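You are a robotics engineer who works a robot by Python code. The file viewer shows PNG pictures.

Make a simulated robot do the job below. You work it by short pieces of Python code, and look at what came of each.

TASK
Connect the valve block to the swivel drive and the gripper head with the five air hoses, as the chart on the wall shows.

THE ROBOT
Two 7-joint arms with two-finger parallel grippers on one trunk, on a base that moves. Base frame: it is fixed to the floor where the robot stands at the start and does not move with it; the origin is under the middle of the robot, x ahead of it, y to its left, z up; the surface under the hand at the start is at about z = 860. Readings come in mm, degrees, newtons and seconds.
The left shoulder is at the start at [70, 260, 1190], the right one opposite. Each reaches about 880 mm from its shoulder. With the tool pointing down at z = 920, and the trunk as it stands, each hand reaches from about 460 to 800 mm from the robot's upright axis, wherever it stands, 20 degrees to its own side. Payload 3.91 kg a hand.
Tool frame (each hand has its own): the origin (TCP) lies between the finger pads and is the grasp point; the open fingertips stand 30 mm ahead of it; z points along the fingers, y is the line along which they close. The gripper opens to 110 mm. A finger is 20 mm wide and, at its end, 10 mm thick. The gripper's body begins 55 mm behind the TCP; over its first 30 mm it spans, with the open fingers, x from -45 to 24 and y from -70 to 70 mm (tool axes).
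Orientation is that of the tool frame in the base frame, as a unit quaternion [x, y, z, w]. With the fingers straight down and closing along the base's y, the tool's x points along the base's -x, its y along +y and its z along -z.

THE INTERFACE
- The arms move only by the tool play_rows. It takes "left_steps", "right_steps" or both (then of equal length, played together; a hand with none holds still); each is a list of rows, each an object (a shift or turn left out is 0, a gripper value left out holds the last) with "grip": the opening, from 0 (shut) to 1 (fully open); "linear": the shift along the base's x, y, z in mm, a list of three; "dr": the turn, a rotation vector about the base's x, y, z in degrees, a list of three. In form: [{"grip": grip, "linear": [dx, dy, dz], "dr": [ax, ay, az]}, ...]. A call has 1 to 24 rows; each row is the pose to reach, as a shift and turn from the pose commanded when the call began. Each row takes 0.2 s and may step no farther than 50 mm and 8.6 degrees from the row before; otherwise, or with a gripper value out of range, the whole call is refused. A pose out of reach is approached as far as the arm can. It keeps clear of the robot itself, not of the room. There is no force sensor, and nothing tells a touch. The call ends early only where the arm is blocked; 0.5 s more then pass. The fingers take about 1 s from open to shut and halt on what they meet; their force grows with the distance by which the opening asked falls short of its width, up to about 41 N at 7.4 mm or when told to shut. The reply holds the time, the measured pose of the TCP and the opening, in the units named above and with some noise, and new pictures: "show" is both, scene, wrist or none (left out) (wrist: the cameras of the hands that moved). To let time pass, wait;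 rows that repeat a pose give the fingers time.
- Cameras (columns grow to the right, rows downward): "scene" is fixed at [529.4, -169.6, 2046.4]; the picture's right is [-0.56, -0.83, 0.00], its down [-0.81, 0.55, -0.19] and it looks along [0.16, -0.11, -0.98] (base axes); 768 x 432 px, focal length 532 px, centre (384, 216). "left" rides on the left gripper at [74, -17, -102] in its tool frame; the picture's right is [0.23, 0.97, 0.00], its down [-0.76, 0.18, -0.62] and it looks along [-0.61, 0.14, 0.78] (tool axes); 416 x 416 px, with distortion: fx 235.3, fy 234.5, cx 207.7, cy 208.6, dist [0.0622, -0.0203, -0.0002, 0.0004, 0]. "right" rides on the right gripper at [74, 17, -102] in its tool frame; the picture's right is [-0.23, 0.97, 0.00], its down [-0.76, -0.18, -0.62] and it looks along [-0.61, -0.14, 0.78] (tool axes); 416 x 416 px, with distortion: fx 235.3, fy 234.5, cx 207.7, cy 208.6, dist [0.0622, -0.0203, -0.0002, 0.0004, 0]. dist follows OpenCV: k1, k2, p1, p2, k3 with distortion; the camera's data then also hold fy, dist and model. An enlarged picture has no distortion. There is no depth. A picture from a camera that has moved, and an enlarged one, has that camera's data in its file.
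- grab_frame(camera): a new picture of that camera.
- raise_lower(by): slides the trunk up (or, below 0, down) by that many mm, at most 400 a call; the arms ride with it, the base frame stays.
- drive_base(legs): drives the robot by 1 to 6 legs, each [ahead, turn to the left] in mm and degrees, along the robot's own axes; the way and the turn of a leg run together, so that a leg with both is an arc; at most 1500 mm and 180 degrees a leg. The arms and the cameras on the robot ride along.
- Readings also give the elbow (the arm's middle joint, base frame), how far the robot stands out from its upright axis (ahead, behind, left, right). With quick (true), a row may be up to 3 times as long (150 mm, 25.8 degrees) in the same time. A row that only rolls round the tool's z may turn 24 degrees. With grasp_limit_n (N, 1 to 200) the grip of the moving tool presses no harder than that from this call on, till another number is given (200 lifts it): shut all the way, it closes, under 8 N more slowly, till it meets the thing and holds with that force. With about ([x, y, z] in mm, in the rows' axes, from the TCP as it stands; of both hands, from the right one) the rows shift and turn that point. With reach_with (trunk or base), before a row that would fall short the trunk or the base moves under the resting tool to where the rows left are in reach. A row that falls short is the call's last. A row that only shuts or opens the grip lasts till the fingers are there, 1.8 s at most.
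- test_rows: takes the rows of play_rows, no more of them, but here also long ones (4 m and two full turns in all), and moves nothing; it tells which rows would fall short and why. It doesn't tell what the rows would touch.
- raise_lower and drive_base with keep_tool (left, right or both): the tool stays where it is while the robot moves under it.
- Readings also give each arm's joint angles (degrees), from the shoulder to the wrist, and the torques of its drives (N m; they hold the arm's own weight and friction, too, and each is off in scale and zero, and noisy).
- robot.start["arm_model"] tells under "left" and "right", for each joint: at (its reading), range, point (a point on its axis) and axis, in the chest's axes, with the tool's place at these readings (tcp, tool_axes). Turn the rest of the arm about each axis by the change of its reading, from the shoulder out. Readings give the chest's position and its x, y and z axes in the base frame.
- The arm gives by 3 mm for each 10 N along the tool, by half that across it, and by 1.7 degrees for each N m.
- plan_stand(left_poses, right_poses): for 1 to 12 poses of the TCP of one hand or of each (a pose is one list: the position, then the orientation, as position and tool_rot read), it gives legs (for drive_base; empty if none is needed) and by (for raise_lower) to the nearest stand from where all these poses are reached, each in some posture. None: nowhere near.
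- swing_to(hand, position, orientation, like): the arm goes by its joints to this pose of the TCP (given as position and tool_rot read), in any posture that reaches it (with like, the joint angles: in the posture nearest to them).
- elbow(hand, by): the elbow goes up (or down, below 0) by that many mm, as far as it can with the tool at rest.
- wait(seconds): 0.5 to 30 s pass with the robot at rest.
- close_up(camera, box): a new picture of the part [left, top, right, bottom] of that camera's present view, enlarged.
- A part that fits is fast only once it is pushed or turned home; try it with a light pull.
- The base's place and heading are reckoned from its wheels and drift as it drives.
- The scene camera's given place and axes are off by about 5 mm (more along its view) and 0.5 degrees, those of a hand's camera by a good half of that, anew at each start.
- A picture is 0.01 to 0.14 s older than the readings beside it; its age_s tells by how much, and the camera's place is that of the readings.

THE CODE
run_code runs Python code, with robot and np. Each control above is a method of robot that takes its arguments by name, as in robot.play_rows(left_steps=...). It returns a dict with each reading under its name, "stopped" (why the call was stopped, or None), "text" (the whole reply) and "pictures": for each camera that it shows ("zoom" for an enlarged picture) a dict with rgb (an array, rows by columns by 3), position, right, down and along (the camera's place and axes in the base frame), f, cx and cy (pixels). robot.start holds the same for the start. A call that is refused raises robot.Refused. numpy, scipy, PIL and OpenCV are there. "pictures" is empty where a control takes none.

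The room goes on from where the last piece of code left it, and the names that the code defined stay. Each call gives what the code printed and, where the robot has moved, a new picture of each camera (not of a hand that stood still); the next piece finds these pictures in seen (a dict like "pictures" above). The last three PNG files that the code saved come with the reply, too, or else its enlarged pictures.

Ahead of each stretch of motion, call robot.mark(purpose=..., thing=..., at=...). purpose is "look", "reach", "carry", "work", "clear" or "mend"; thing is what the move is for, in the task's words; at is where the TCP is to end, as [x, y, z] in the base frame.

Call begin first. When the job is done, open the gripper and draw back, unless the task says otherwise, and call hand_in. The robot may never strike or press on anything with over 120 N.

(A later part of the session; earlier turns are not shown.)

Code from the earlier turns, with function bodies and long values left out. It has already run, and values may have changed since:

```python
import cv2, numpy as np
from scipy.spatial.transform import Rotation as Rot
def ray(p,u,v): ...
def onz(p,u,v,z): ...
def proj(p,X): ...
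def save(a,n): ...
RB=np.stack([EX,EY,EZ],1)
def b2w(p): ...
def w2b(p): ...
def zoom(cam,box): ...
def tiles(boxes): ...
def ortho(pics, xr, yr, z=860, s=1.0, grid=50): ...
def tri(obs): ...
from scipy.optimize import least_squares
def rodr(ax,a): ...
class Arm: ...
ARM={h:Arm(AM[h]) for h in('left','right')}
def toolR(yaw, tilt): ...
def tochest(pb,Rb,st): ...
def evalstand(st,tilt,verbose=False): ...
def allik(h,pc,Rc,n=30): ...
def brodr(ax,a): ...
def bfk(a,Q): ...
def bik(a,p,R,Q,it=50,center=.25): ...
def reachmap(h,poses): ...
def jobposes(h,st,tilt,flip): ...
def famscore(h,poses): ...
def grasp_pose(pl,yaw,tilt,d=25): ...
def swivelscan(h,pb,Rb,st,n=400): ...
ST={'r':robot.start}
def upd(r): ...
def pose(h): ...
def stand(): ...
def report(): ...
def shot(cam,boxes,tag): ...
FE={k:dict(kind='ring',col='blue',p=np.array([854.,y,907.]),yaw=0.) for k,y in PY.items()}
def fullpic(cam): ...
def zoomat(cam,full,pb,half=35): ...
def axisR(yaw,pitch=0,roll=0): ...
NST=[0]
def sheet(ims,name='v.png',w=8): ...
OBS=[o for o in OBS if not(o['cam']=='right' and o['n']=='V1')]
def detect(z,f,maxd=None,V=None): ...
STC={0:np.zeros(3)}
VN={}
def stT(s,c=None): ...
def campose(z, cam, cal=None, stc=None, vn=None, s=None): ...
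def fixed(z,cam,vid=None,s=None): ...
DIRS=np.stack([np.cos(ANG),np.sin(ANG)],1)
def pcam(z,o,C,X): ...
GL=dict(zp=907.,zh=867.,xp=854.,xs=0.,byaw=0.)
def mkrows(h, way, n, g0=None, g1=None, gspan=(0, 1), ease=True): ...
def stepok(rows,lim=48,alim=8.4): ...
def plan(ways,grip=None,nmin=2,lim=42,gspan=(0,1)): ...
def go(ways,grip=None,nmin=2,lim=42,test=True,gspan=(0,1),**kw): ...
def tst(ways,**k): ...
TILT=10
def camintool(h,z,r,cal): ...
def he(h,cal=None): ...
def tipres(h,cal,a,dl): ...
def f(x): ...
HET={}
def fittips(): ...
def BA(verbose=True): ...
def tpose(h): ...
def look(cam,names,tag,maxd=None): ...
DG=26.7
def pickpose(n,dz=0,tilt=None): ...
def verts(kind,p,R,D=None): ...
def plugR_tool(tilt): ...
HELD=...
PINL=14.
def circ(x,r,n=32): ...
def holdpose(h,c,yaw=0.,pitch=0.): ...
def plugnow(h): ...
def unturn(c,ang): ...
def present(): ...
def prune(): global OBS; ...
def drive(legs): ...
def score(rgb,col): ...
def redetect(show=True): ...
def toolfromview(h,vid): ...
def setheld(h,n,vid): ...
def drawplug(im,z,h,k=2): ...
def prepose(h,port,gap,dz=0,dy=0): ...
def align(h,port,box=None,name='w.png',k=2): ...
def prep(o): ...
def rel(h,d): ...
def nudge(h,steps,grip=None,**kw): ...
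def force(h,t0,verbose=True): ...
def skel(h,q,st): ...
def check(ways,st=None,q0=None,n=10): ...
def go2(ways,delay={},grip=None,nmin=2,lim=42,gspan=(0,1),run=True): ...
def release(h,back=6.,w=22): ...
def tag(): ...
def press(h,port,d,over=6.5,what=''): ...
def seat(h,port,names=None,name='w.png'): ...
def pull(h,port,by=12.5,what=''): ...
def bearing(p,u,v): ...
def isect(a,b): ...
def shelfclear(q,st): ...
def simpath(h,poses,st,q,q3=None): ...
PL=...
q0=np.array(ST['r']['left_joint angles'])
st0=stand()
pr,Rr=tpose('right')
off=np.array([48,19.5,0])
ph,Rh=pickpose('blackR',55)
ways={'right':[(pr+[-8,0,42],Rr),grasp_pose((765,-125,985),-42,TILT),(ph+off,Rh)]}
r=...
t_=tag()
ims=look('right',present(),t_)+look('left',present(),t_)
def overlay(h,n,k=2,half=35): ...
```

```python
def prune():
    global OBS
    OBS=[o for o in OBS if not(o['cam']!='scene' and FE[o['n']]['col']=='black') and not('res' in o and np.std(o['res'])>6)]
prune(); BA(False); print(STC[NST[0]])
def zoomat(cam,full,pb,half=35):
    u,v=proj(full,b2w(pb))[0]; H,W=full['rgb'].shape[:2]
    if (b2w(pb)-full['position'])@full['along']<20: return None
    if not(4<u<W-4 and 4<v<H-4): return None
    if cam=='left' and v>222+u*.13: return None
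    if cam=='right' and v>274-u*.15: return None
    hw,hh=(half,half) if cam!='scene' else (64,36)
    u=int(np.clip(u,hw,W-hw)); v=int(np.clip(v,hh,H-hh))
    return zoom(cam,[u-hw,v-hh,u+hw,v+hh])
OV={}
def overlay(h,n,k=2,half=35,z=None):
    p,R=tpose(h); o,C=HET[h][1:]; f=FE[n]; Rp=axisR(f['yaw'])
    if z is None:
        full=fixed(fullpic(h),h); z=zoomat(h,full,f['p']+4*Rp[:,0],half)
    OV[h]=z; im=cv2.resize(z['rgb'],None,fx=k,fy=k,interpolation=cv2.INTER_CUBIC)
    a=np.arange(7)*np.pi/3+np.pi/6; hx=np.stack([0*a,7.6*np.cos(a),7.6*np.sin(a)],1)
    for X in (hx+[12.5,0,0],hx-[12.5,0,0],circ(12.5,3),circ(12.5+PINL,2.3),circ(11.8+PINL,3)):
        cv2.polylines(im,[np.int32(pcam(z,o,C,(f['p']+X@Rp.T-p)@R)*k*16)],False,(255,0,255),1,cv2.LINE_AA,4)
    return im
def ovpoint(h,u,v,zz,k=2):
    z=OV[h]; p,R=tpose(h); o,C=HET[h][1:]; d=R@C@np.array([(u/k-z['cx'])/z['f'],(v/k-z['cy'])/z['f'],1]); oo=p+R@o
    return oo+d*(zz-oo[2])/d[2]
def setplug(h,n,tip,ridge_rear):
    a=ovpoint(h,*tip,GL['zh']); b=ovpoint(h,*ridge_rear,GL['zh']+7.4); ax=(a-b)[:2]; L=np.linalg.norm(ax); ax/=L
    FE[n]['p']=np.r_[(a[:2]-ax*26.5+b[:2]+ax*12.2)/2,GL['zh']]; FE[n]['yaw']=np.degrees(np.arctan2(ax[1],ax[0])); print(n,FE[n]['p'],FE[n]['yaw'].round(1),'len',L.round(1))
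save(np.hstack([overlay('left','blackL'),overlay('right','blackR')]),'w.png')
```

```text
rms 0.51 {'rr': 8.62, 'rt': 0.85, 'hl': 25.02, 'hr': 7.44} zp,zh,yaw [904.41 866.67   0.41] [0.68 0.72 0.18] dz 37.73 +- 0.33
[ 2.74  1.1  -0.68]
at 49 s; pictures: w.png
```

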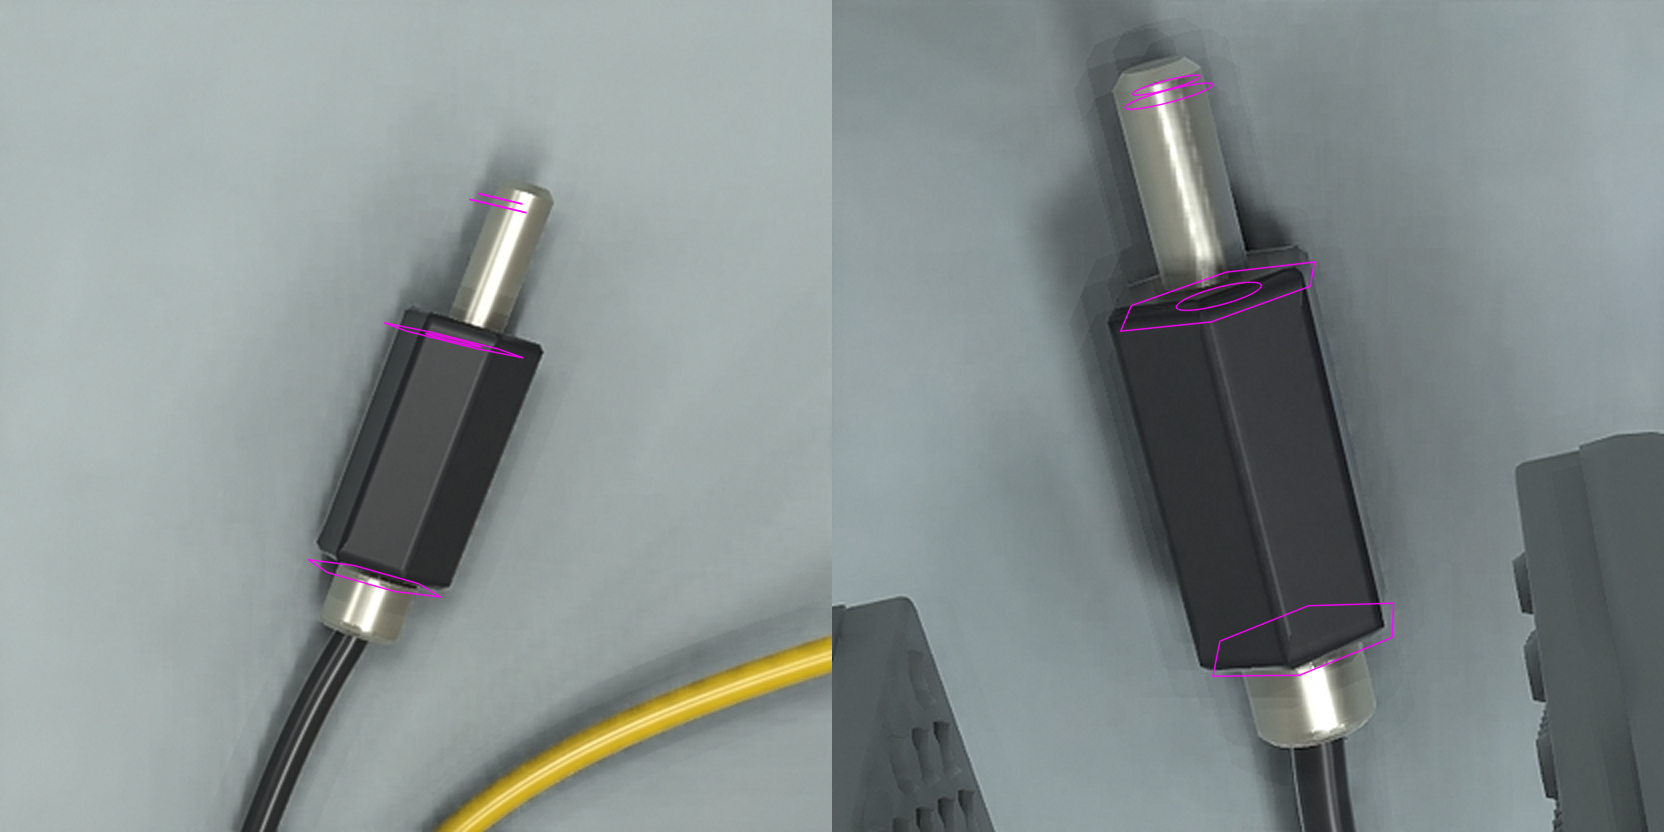

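```python
OBS=[o for o in OBS if FE[o['n']]['col']!='black']
setplug('left','blackL',(527,189),(402,577)); setplug('right','blackR',(325,64),(464,668))
def pickpose(n,dz=0,tilt=None):
    f=FE[n]; ax=axisR(f['yaw'])[:,0]
    return grasp_pose(np.r_[f['p'][:2],GL['zh']]-1.5*ax+[0,0,dz],f['yaw'],TILT if tilt is None else tilt,DG)
ways={'left':[pickpose('blackL',50),pickpose('blackL',20),pickpose('blackL')],'right':[pickpose('blackR',20),pickpose('blackR')]}
robot.mark(purpose='reach',thing='black air hose plugs',at=b2w(ways['left'][-1][0]).tolist())
r=go2(ways,grip={'left':27,'right':27},nmin={'left':8,'right':8})
t_=tag(); ims=look('right',[n for n in present() if 'black' not in n],t_)+look('left',[n for n in present() if 'black' not in n],t_); sheet(ims); BA(False)
save(np.hstack([overlay('left','blackL'),overlay('right','blackR')]),'w.png')
for h,s_ in(('left','L'),('right','R')):
    p,R=tpose(h); print(h,p,'plug in tool',R.T@(FE['black'+s_]['p']-p))
```

```text
blackL [643.71 152.84 866.67] 87.4 len 38.9
blackR [ 646.51 -303.65  866.67] -89.8 len 39.9
8 rows: every row is in reach
t 51.7 stand [ 192.  -185.3   22.  1270. ]
left [642.6 146.8 889.8] yaw,tilt,roll [87.7  9.5 -0.2] grip 27.2 q [  96    6 -128   89  -61    1   58] elbow [ 508.  242. 1292.]
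right [ 648.3 -297.8  891.3] yaw,tilt,roll [-89.4  10.3  -0. ] grip 27.3 q [  95   30 -127  124  -68  -11  112] elbow [ 734. -427. 1279.]
rms 0.52 {'rr': 8.62, 'rt': 0.85, 'hl': 25.05, 'hr': 7.41} zp,zh,yaw [904.43 866.71   0.42] [0.68 0.71 0.18] dz 37.72 +- 0.33
left [648.06 148.62 889.8 ] plug in tool [ 0.11 -4.64 23.45]
right [ 649.5  -297.48  891.  ] plug in tool [ 1.77  2.95 25.04]
at 52 s; pictures: scene, right, left, v.png, w.png
```

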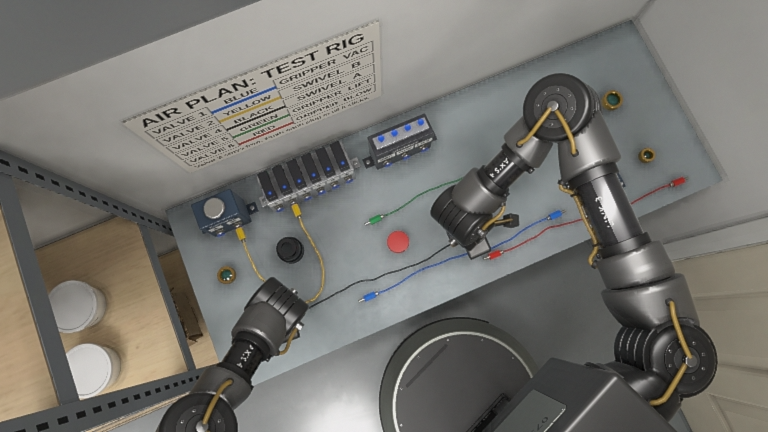

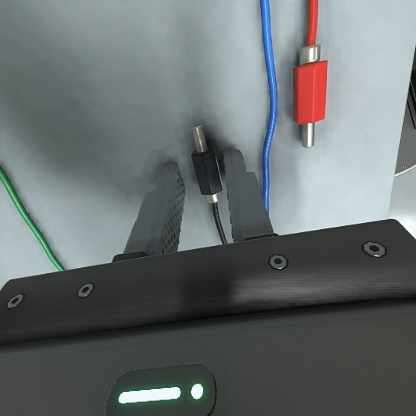

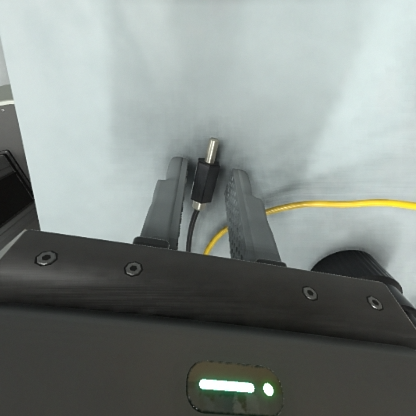

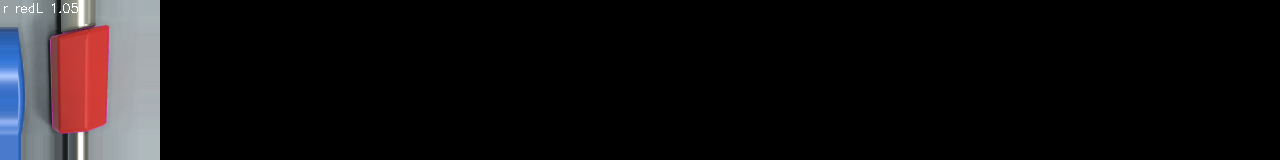

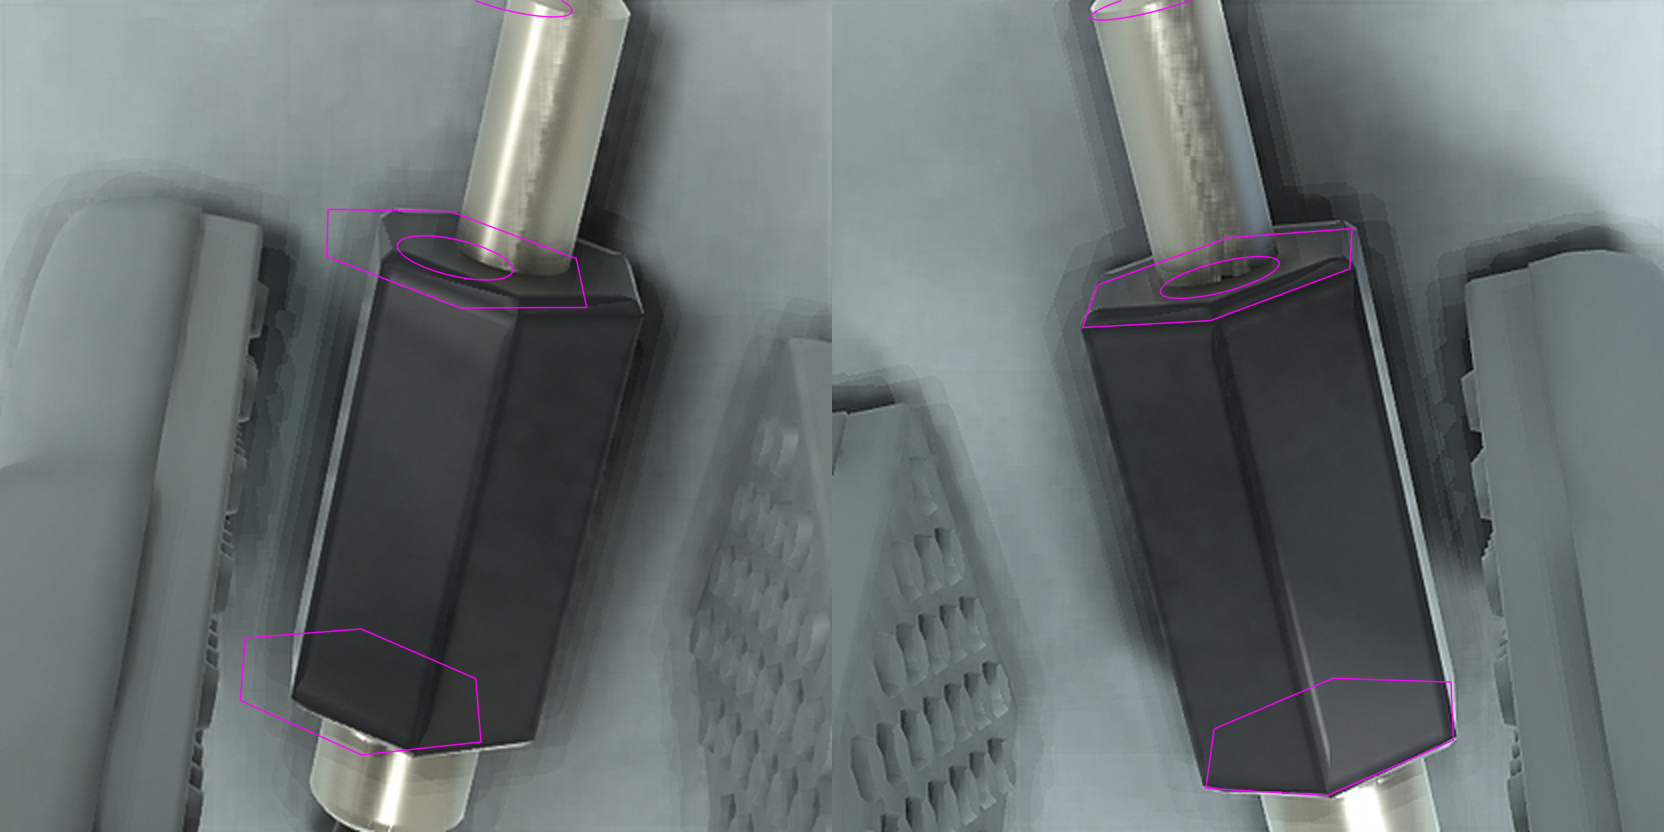

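```python
def camtool(h):
    z=fullpic(h); o,C=campose(z,h); R=C@HET[h][2].T; return o-R@HET[h][1],R
def readtool(h):
    p,R=pose(h); Rs,t=stT(NST[0]); return Rs@p+t,Rs@R
for h in('left','right'):
    print(h,'cam',camtool(h)[0],'reading',readtool(h)[0],'before',toolfromview(h,('t3',h))[0],VN['t3',h],ST['r'][h+'_joint torques'])
import json
print(open('now.json').read()[:300])
```

```text
left cam [647.65 149.56 891.7 ] reading [648.06 148.62 889.8 ] before [ 544.52  116.19 1073.1 ] [ 0.31  0.32 -0.83  0.1   0.18  0.14] [22.7, 0.19, 5.19, -1.8, -0.09, -0.45, -0.08]
right cam [ 649.56 -296.72  891.04] reading [ 648.69 -296.01  891.3 ] before [ 643.11 -300.57  950.55] [-0.24  0.35  0.02  0.03  0.01 -0.02] [16.28, 1.16, 3.87, 1.02, -0.36, 0.37, 0.19]
{"scene": "pics/397_scene", "right": "pics/397_right", "left": "pics/397_left"}
at 52 s; pictures: none, as the robot has not moved
```

```python
ZS={h:[camtool(h)[0][2],readtool(h)[0][2]-.3] for h in('left','right')}
def closeboth(thing):
    robot.mark(purpose='reach',thing=thing,at=ST['r']['left_position'])
    r=upd(robot.play_rows(left_steps=[{'grip':0}],right_steps=[{'grip':0}])); report()
    for h in ZS: ZS[h]+=[camtool(h)[0][2],readtool(h)[0][2]-.3]
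    print({h:np.round(ZS[h],1) for h in ZS})
closeboth('black air hose plugs')
HELDY={h:dict(HELD[h]) for h in HELD}
def inithold(h,x):
    dz=np.mean(ZS[h])-GL['zh']; t=np.radians(TILT)
    HELD[h]=dict(c=np.array([x,HELDY[h]['c'][1],(dz+x*np.sin(t))/np.cos(t)]),R=plugR_tool(TILT)); print(h,HELD[h]['c'])
def drawplug(im,z,h,k=2):
    o,C=HET[h][1:]; H=HELD[h]
    def P(X): return np.int32(pcam(z,o,C,H['c']+X@H['R'].T)*k*16)
    a=np.arange(7)*np.pi/3+np.pi/6; hx=np.stack([0*a,7.6*np.cos(a),7.6*np.sin(a)],1)
    for X in (hx+[12.5,0,0],hx[:3]-[12.5,0,0],circ(12.5,3),circ(12.5+PINL,2.3),circ(11.8+PINL,3)): cv2.polylines(im,[P(X)],False,(255,0,255),1,cv2.LINE_AA,4)
HB2={'left':[165,126,249,210],'right':[160,118,244,202]}
HZ={}
def showheld(new=True,k=2.4):
    out=[]
    for h in('left','right'):
        if new: HZ[h]=zoom(h,HB2[h])
        im=cv2.resize(HZ[h]['rgb'],None,fx=k,fy=k,interpolation=cv2.INTER_CUBIC); drawplug(im,HZ[h],h,k); out.append(im)
    save(np.hstack(out),'w.png')
inithold('left',0.5); inithold('right',2.0); showheld()
```

```text
t 52.3 stand [ 192.  -185.3   22.  1270. ]
left [641.6 145.8 891.5] yaw,tilt,roll [87.7 10.  -0.1] grip 14.3 q [  96    6 -128   89  -61    1   58] elbow [ 507.  238. 1293.]
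right [ 649.7 -297.1  891.6] yaw,tilt,roll [-89.4  10.3  -0. ] grip 13.9 q [  95   30 -127  124  -68  -11  112] elbow [ 734. -426. 1279.]
{'left': array([891.7, 889.5, 890.9, 891.2]), 'right': array([891. , 891. , 891.9, 891.3])}
left [ 0.5  -0.2  24.58]
right [ 2.    0.   25.32]
at 52 s; pictures: scene, right, left, w.png
```

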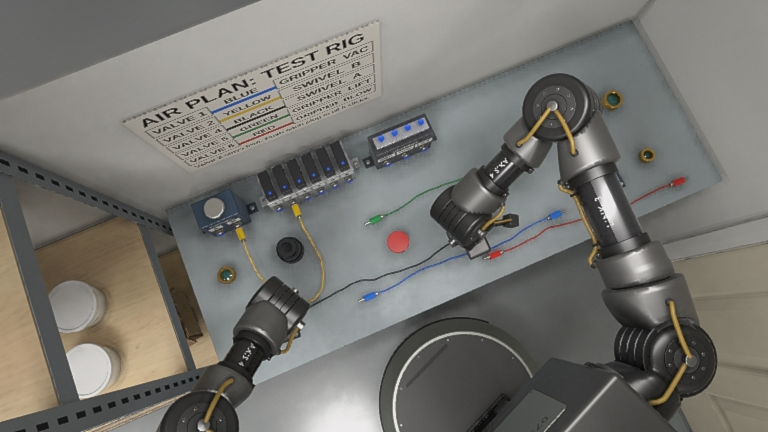

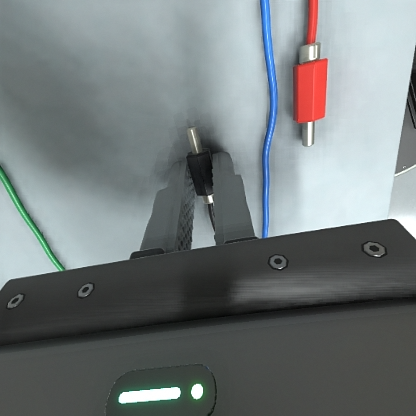

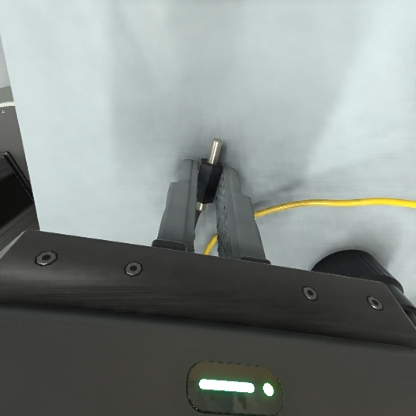

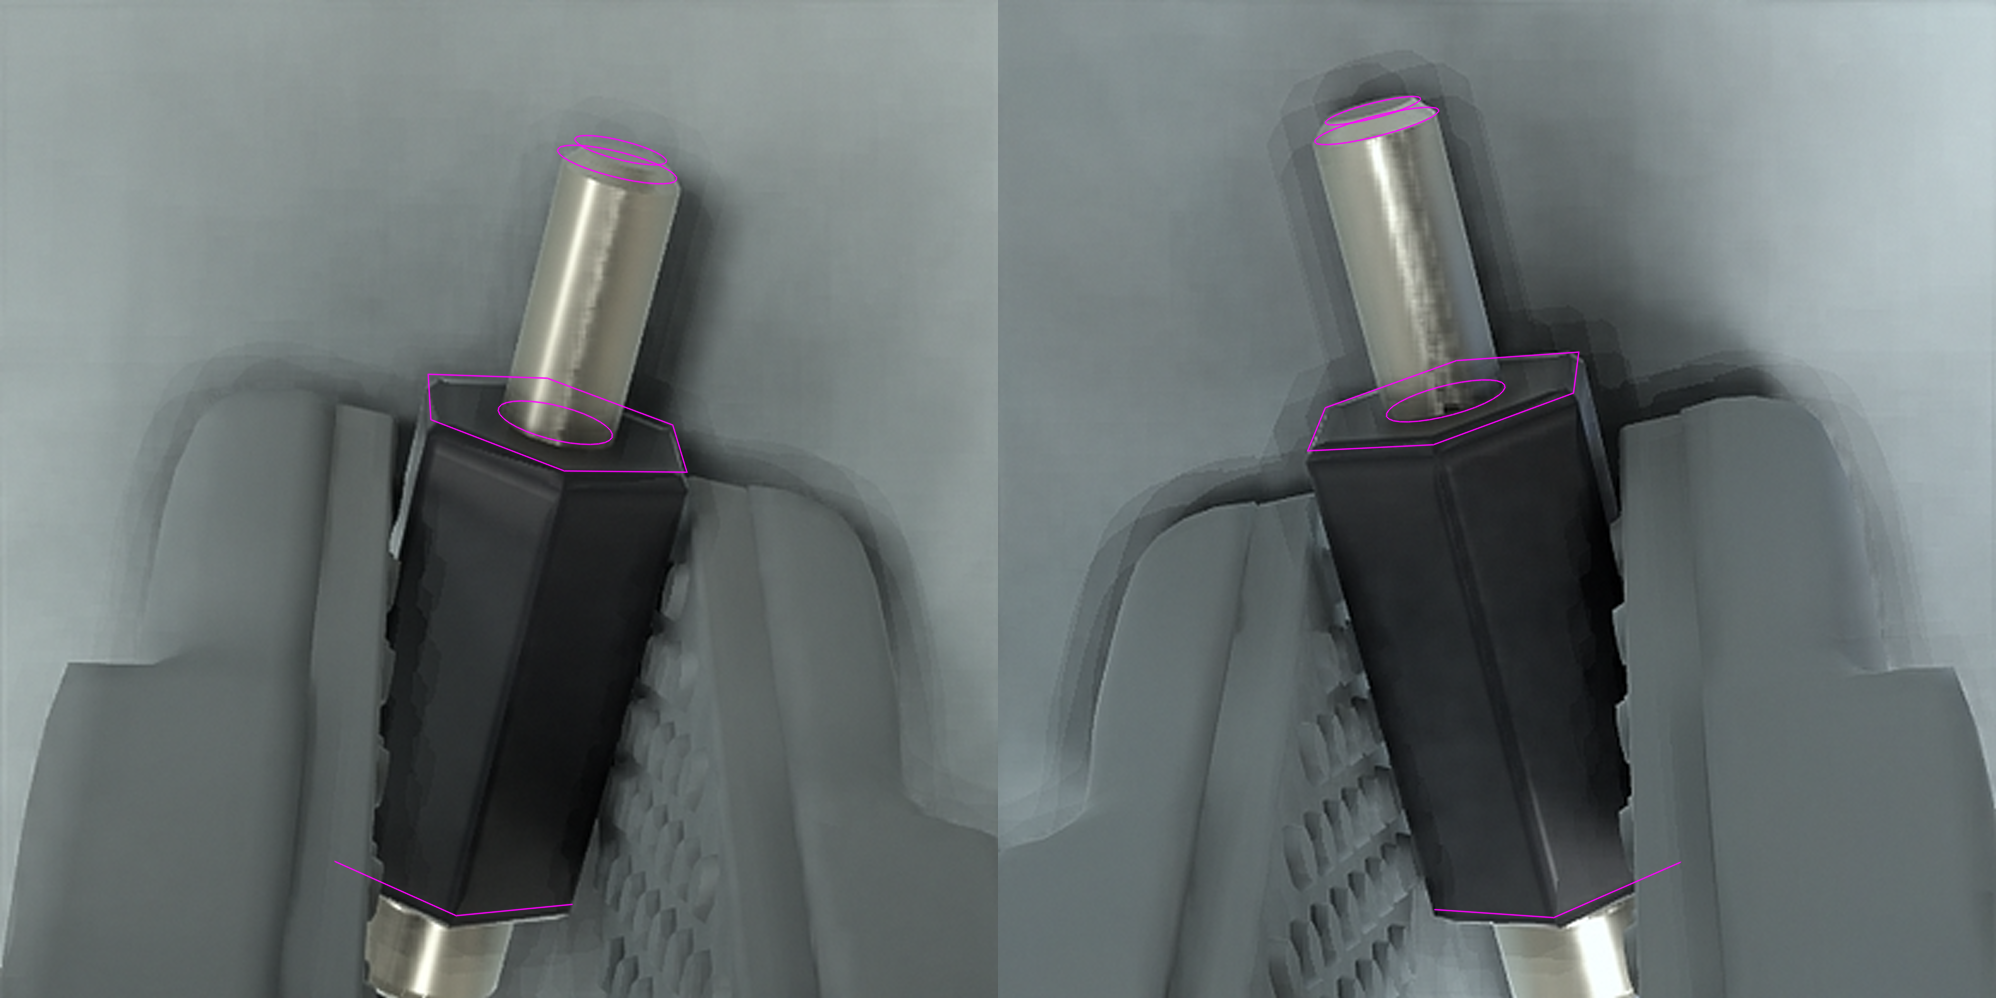

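```python
HELD['left']['c']=HELD['left']['c']-0.4*HELD['left']['R'][:,0]; HELD['right']['c']=HELD['right']['c']-0.15*HELD['right']['R'][:,0]
for s_ in 'LR': FE['black'+s_]['gone']=True
l0=plugnow('left')[0]; r0=plugnow('right')[0]
ways={'left':[holdpose('left',l0+[0,-3,35],82),holdpose('left',(700,160,960),38),holdpose('left',(780,197,945),4),prepose('left','A',8)],
      'right':[holdpose('right',r0+[2,8,35],-83),holdpose('right',(700,-185,960),-38),holdpose('right',(778,-62,945),-4),prepose('right','V4',8)]}
w2={'left':ways['left']+[prepose('left','A',-23)],'right':ways['right']+[prepose('right','V4',-23)]}
check(w2); go2(w2,run=False)
print([int(shelfclear(q,stand())) for q in simpath('left',ways['left'],stand(),np.array(ST['r']['left_joint angles']))])
```

```text
left margins [19, 18, 18, 18, 20, 21, 23, 24, 19, -149] q [  85.  -12. -147.   16.  -26.   57.  -36.] elbow [ 532.  132. 1215.]
right margins [13, 13, 13, 14, 15, 16, 18, 19, 21, 20] q [  92.   -1. -120.   54.  -64.    9.  -10.] elbow [ 692. -227. 1269.]
arm-arm axis dist [307, 295, 280, 261, 243, 225, 210, 200, 184, 156]
shelf dist [130, 127, 126, 126, 125, 122, 120, 128, 135, 147] right most -425
16 rows: left hand would fall short: row 15, 16 (row 15: joint 3 at its end (1 is at the shoulder); short by 13.0 mm and 0.0 degrees; another posture of the arm reaches the last pose; with reach_with the robot looks for a place from which the rows are in reach)
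[46, 45, 49, 71]
at 52 s; pictures: scene
```

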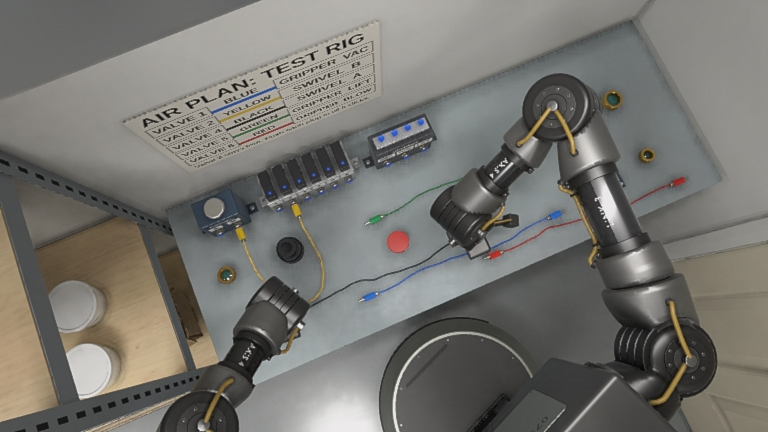

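```python
s1=stand(); qL=np.array(ST['r']['left_joint angles']); qR=np.array(ST['r']['right_joint angles'])
PLs=[holdpose('left',(700,160,960),38),holdpose('left',(790,200,935),2),prepose('left','A',8),prepose('left','A',-14),prepose('left','A',-23)]
PRs=[holdpose('right',(700,-185,960),-38),prepose('right','V4',8),prepose('right','V4',-23)]
for fw,tn in ((20,0),(28,0),(36,0),(0,-4),(0,-6),(12,-3),(20,-3)):
    a=np.radians(s1[2]+tn/2); st=(s1[0]+fw*np.cos(a),s1[1]+fw*np.sin(a),s1[2]+tn,s1[3])
    Q=simpath('left',PLs,st,qL,-126); Q2=simpath('right',PRs,st,qR)
    print(fw,tn,'clear',[int(shelfclear(q,st)) for q in Q],'q4',[int(q[3]) for q in Q],'right q2,q4',[(int(q[1]),int(q[3])) for q in Q2])
```

```text
20 0 clear [28, 28, 55, 75, 75] q4 [92, 62, 42, 18, 17] right q2,q4 [(17, 121), (2, 71), (2, 60)]
28 0 clear [21, 19, 41, 71, 75] q4 [94, 66, 47, 27, 18] right q2,q4 [(17, 122), (3, 73), (3, 64)]
36 0 clear [13, 11, 28, 58, 72] q4 [96, 69, 52, 37, 25] right q2,q4 [(17, 124), (4, 76), (3, 67)]
0 -4 clear [31, 31, 59, 75, 76] q4 [92, 62, 41, 18, 17] right q2,q4 [(12, 112), (-5, 55), (-8, 40)]
0 -6 clear [24, 22, 44, 71, 75] q4 [94, 66, 47, 29, 18] right q2,q4 [(10, 109), (-9, 51), (-13, 33)]
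12 -3 clear [24, 22, 46, 73, 75] q4 [94, 65, 46, 24, 18] right q2,q4 [(13, 115), (-2, 62), (-4, 50)]
20 -3 clear [17, 13, 33, 63, 74] q4 [96, 68, 51, 36, 19] right q2,q4 [(13, 117), (-1, 65), (-3, 54)]
at 52 s; pictures: none, as the robot has not moved
```

```python
a=np.radians(s1[2]); off=38*np.array([np.cos(a),np.sin(a),0])
pL,RL=prepose('left','A',16,22); pR,RR=prepose('right','V4',16,22)
ways={'left':[holdpose('left',l0+[0,-3,35],82),holdpose('left',(705,160,955),36),(pL-off,RL)],
      'right':[holdpose('right',r0+[2,8,35],-83),holdpose('right',(705,-175,955),-36),(pR-off,RR)]}
robot.mark(purpose='carry',thing='black air hose to swivel port A and valve 4',at=b2w(pL).tolist())
r=go2(ways,nmin=14)
if r: print('clear',shelfclear(np.array(r['left_joint angles']),stand()))
```

```text
14 rows: every row is in reach
t 56.4 stand [ 192.1 -185.2   22.  1273.2]
left [770.5 191.5 949.7] yaw,tilt,roll [ 1.6 10.  -0.4] grip 14.3 q [  97    6 -126   62  -53   16  -49] elbow [ 506.  240. 1300.]
right [769.7 -47.2 950.1] yaw,tilt,roll [ 1.2  9.9 -0.2] grip 13.9 q [ 101    3 -125   84  -59    5   12] elbow [ 698. -253. 1330.]
clear 47.42864247849808
at 56 s; pictures: scene, right, left
```

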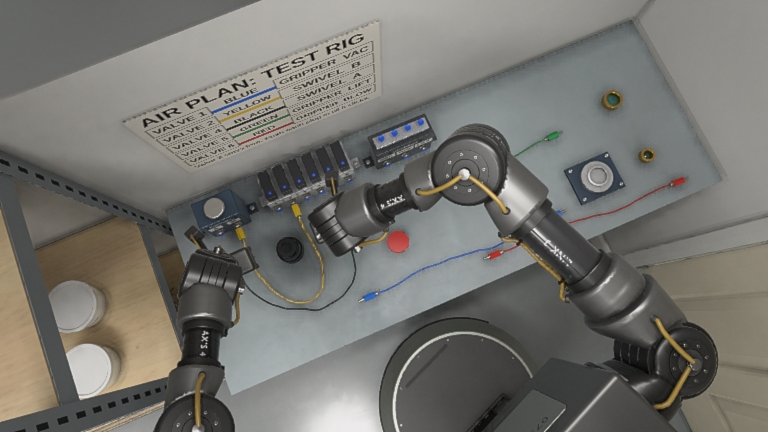

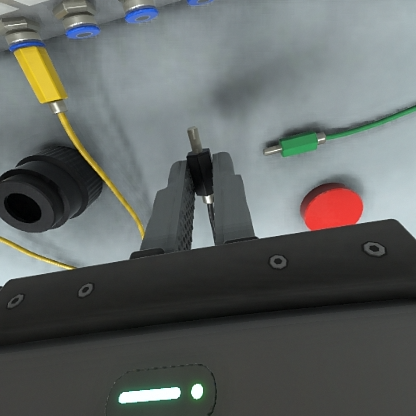

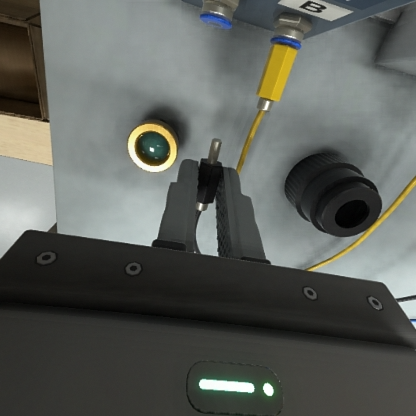

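```python
t_=tag(); ims=look('right',present(),t_)+look('left',present(),t_)
r=drive([[36,0]]); print('clear',shelfclear(np.array(r['left_joint angles']),stand()))
t_=tag(); ims+=look('right',present(),t_)+look('left',present(),t_); sheet(ims); BA(False); print(STC[NST[0]])
dl,i1=align('left','A',name=None,box=[170,80,250,160]); dr,i2=align('right','V4',name=None,box=[150,75,230,155]); save(np.hstack([i1,i2]),'w.png')
```

```text
t 57.9 stand [ 227.6 -173.5   22.  1272.1]
left [804.6 204.6 947.3] yaw,tilt,roll [ 1.6  9.7 -0.1] grip 14.3 q [  97    6 -126   62  -53   16  -49] elbow [ 538.  255. 1302.]
right [804.8 -32.9 948.1] yaw,tilt,roll [ 1.3  9.6 -0.2] grip 13.9 q [ 101    3 -125   83  -59    5   12] elbow [ 736. -240. 1325.]
clear 16.371948851213972
rms 0.53 {'rr': 8.62, 'rt': 0.87, 'hl': 25.07, 'hr': 7.42} zp,zh,yaw [904.55 866.78   0.42] [0.67 0.7  0.18] dz 37.77 +- 0.33
[ 1.76  2.41 -0.21]
left A tip minus mouth (along, left, up) [-18.73   2.79  18.67] yaw,pitch [ 0.98 -0.32]
right V4 tip minus mouth (along, left, up) [-24.35  -0.97  22.16] yaw,pitch [0.6  0.11]
at 58 s; pictures: scene, right, left, v.png, w.png
```

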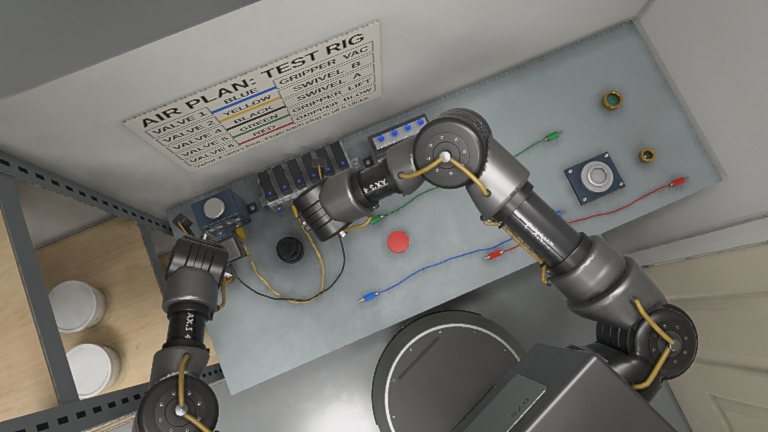

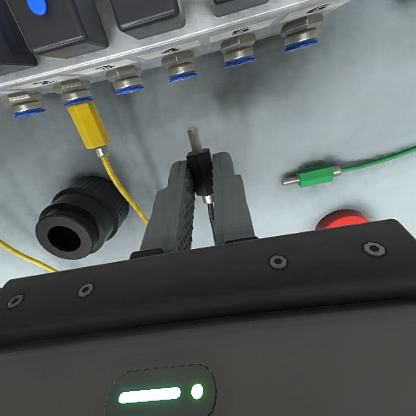

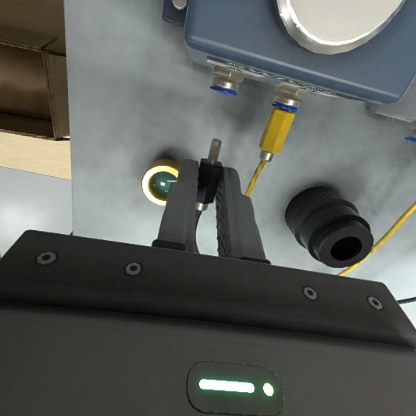

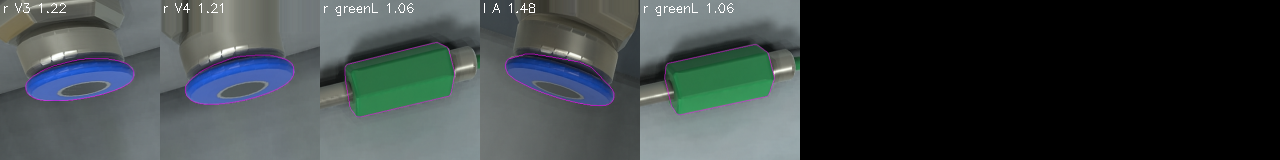

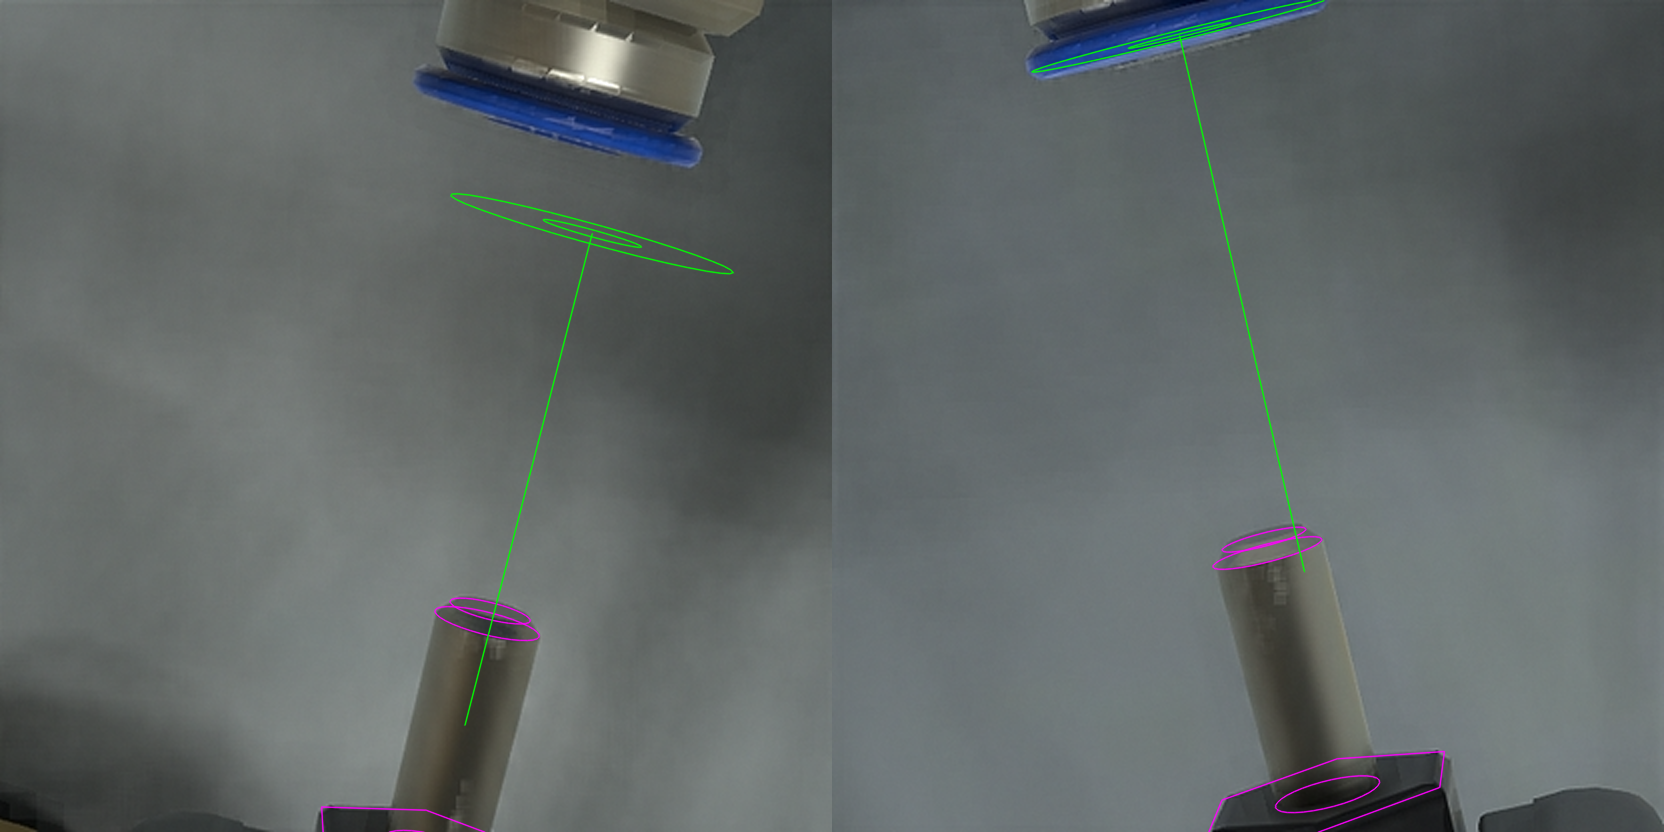

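```python
_detect=detect
def detect(z,f,maxd=None,V=None):
    if f['kind']!='ring': return _detect(z,f,maxd,V)
    s=score(z['rgb'],'blue'); V=proj(z,verts('ring',f['p'],axisR(f['yaw']))@RB.T); c0=V.mean(0)
    ext=lambda P:np.ptp(P@DIRS.T,axis=0).max()
    E0=ext(V); A0=cv2.contourArea(cv2.convexHull(V.astype(np.float32))); thr=80
    for it in range(2):
        m=(s>thr).astype(np.uint8); m=cv2.morphologyEx(m,cv2.MORPH_OPEN,np.ones((2,2),np.uint8)) if E0>100 else m
        n,lab,stt,cen=cv2.connectedComponentsWithStats(m); best=None
        for i in range(1,n):
            if stt[i,4]<0.03*E0**2: continue
            hull=cv2.convexHull(np.argwhere(lab==i)[:,::-1].astype(np.float32))[:,0]; d=np.linalg.norm(cen[i]-c0); A=cv2.contourArea(hull)
            if .93<ext(hull)/E0<1.08 and A<A0+.16*E0**2 and d<(maxd or .8*E0) and (best is None or d<best[0]): best=(d,hull,ext(hull)/E0,stt[i],i)
        if best is None: return None
        if it==0:
            mm=(lab==best[4]).astype(np.uint8); ring=(cv2.dilate(mm,np.ones((11,11),np.uint8))-cv2.dilate(mm,np.ones((7,7),np.uint8)))>0
            thr=(np.percentile(s[mm>0],40)+np.median(s[ring]))/2
    x,y,w,h=best[3][:4]; H,W=m.shape
    if x<1 or y<1 or x+w>W-1 or y+h>H-1: return None
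    return dict(hull=best[1]+0.5,ratio=best[2],off=best[0])
ims=look('right',present(),t_)+look('left',present(),t_); sheet(ims); BA(False); print(STC[NST[0]],VN[t_,'left'],VN[t_,'right'])
dl,i1=align('left','A',name=None,box=[170,70,255,155]); dr,i2=align('right','V4',name=None,box=[150,62,235,147]); save(np.hstack([i1,i2]),'w.png')
```

```text
rms 0.55 {'rr': 8.6, 'rt': 0.88, 'hl': 25.08, 'hr': 7.42} zp,zh,yaw [904.59 866.73   0.42] [0.67 0.7  0.18] dz 37.86 +- 0.33
poor [(('t6', 'left'), 'A', 1.6)]
[ 1.98  2.3  -0.26] [-0.16 -0.27  0.37 -0.01  0.04  0.02] [ 0.16  0.27 -0.13 -0.02  0.02 -0.05]
left A tip minus mouth (along, left, up) [-23.7   -0.2   23.04] yaw,pitch [1.  0.1]
right V4 tip minus mouth (along, left, up) [-24.04  -0.88  21.99] yaw,pitch [0.5  0.08]
at 58 s; pictures: v.png, w.png
```

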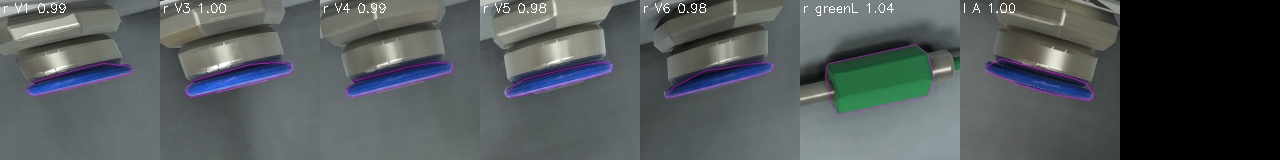

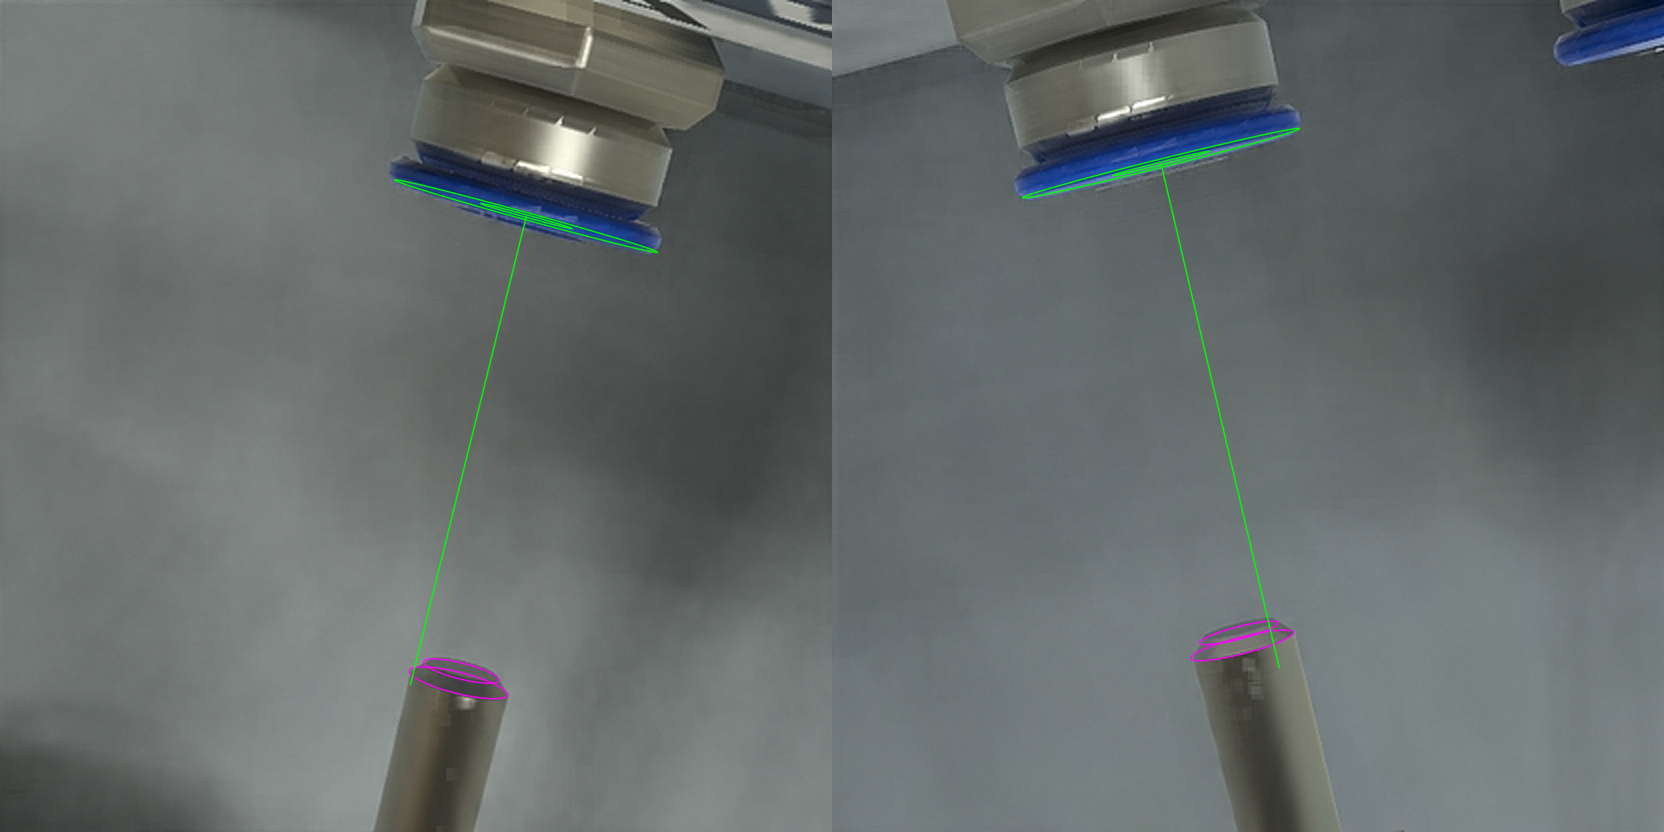

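```python
ways={'left':[prepose('left','A',6)],'right':[prepose('right','V4',7)]}
robot.mark(purpose='carry',thing='black air hose to swivel port A and valve 4',at=b2w(ways['left'][0][0]).tolist())
r=go2(ways,nmin=4)
t_=tag(); ims=look('right',present(),t_)+look('left',present(),t_); sheet(ims); BA(False)
for h in HELD: print(h,tpose(h)[0],camtool(h)[0],readtool(h)[0])
dl,i1=align('left','A',name=None); dr,i2=align('right','V4',name=None); save(np.hstack([i1,i2]),'w.png')
print(robot.test_rows(left_steps=[dict(linear=rel('left',[x,0,0])) for x in(10,20,28)])['text'])
```

```text
4 rows: every row is in reach
t 60.3 stand [ 227.2 -173.6   22.  1272.6]
left [818.8 205.2 926.3] yaw,tilt,roll [ 0.7  9.7 -0.1] grip 14.3 q [  93    2 -129   52  -51   20  -53] elbow [ 550.  232. 1275.]
right [821.  -34.  929.7] yaw,tilt,roll [ 0.7  9.9 -0.1] grip 13.9 q [  98    2 -126   78  -58    6    9] elbow [ 737. -234. 1307.]
rms 0.57 {'rr': 8.59, 'rt': 0.88, 'hl': 25.08, 'hr': 7.42} zp,zh,yaw [904.59 866.72   0.38] [0.67 0.7  0.17] dz 37.87 +- 0.32
poor [(('t6', 'left'), 'A', 1.6)]
left [822.27 205.71 926.14] [822.84 206.08 925.94] [822.01 206.91 926.3 ]
right [821.3  -32.25 928.62] [821.1  -32.06 929.12] [823.06 -32.3  929.7 ]
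left A tip minus mouth (along, left, up) [-4.17  1.14 -2.39] yaw,pitch [ 0.09 -0.26]
right V4 tip minus mouth (along, left, up) [-4.34 -0.37 -0.71] yaw,pitch [ 0.03 -0.3 ]
every row is in reach
at 60 s; pictures: scene, right, left, v.png, w.png
```

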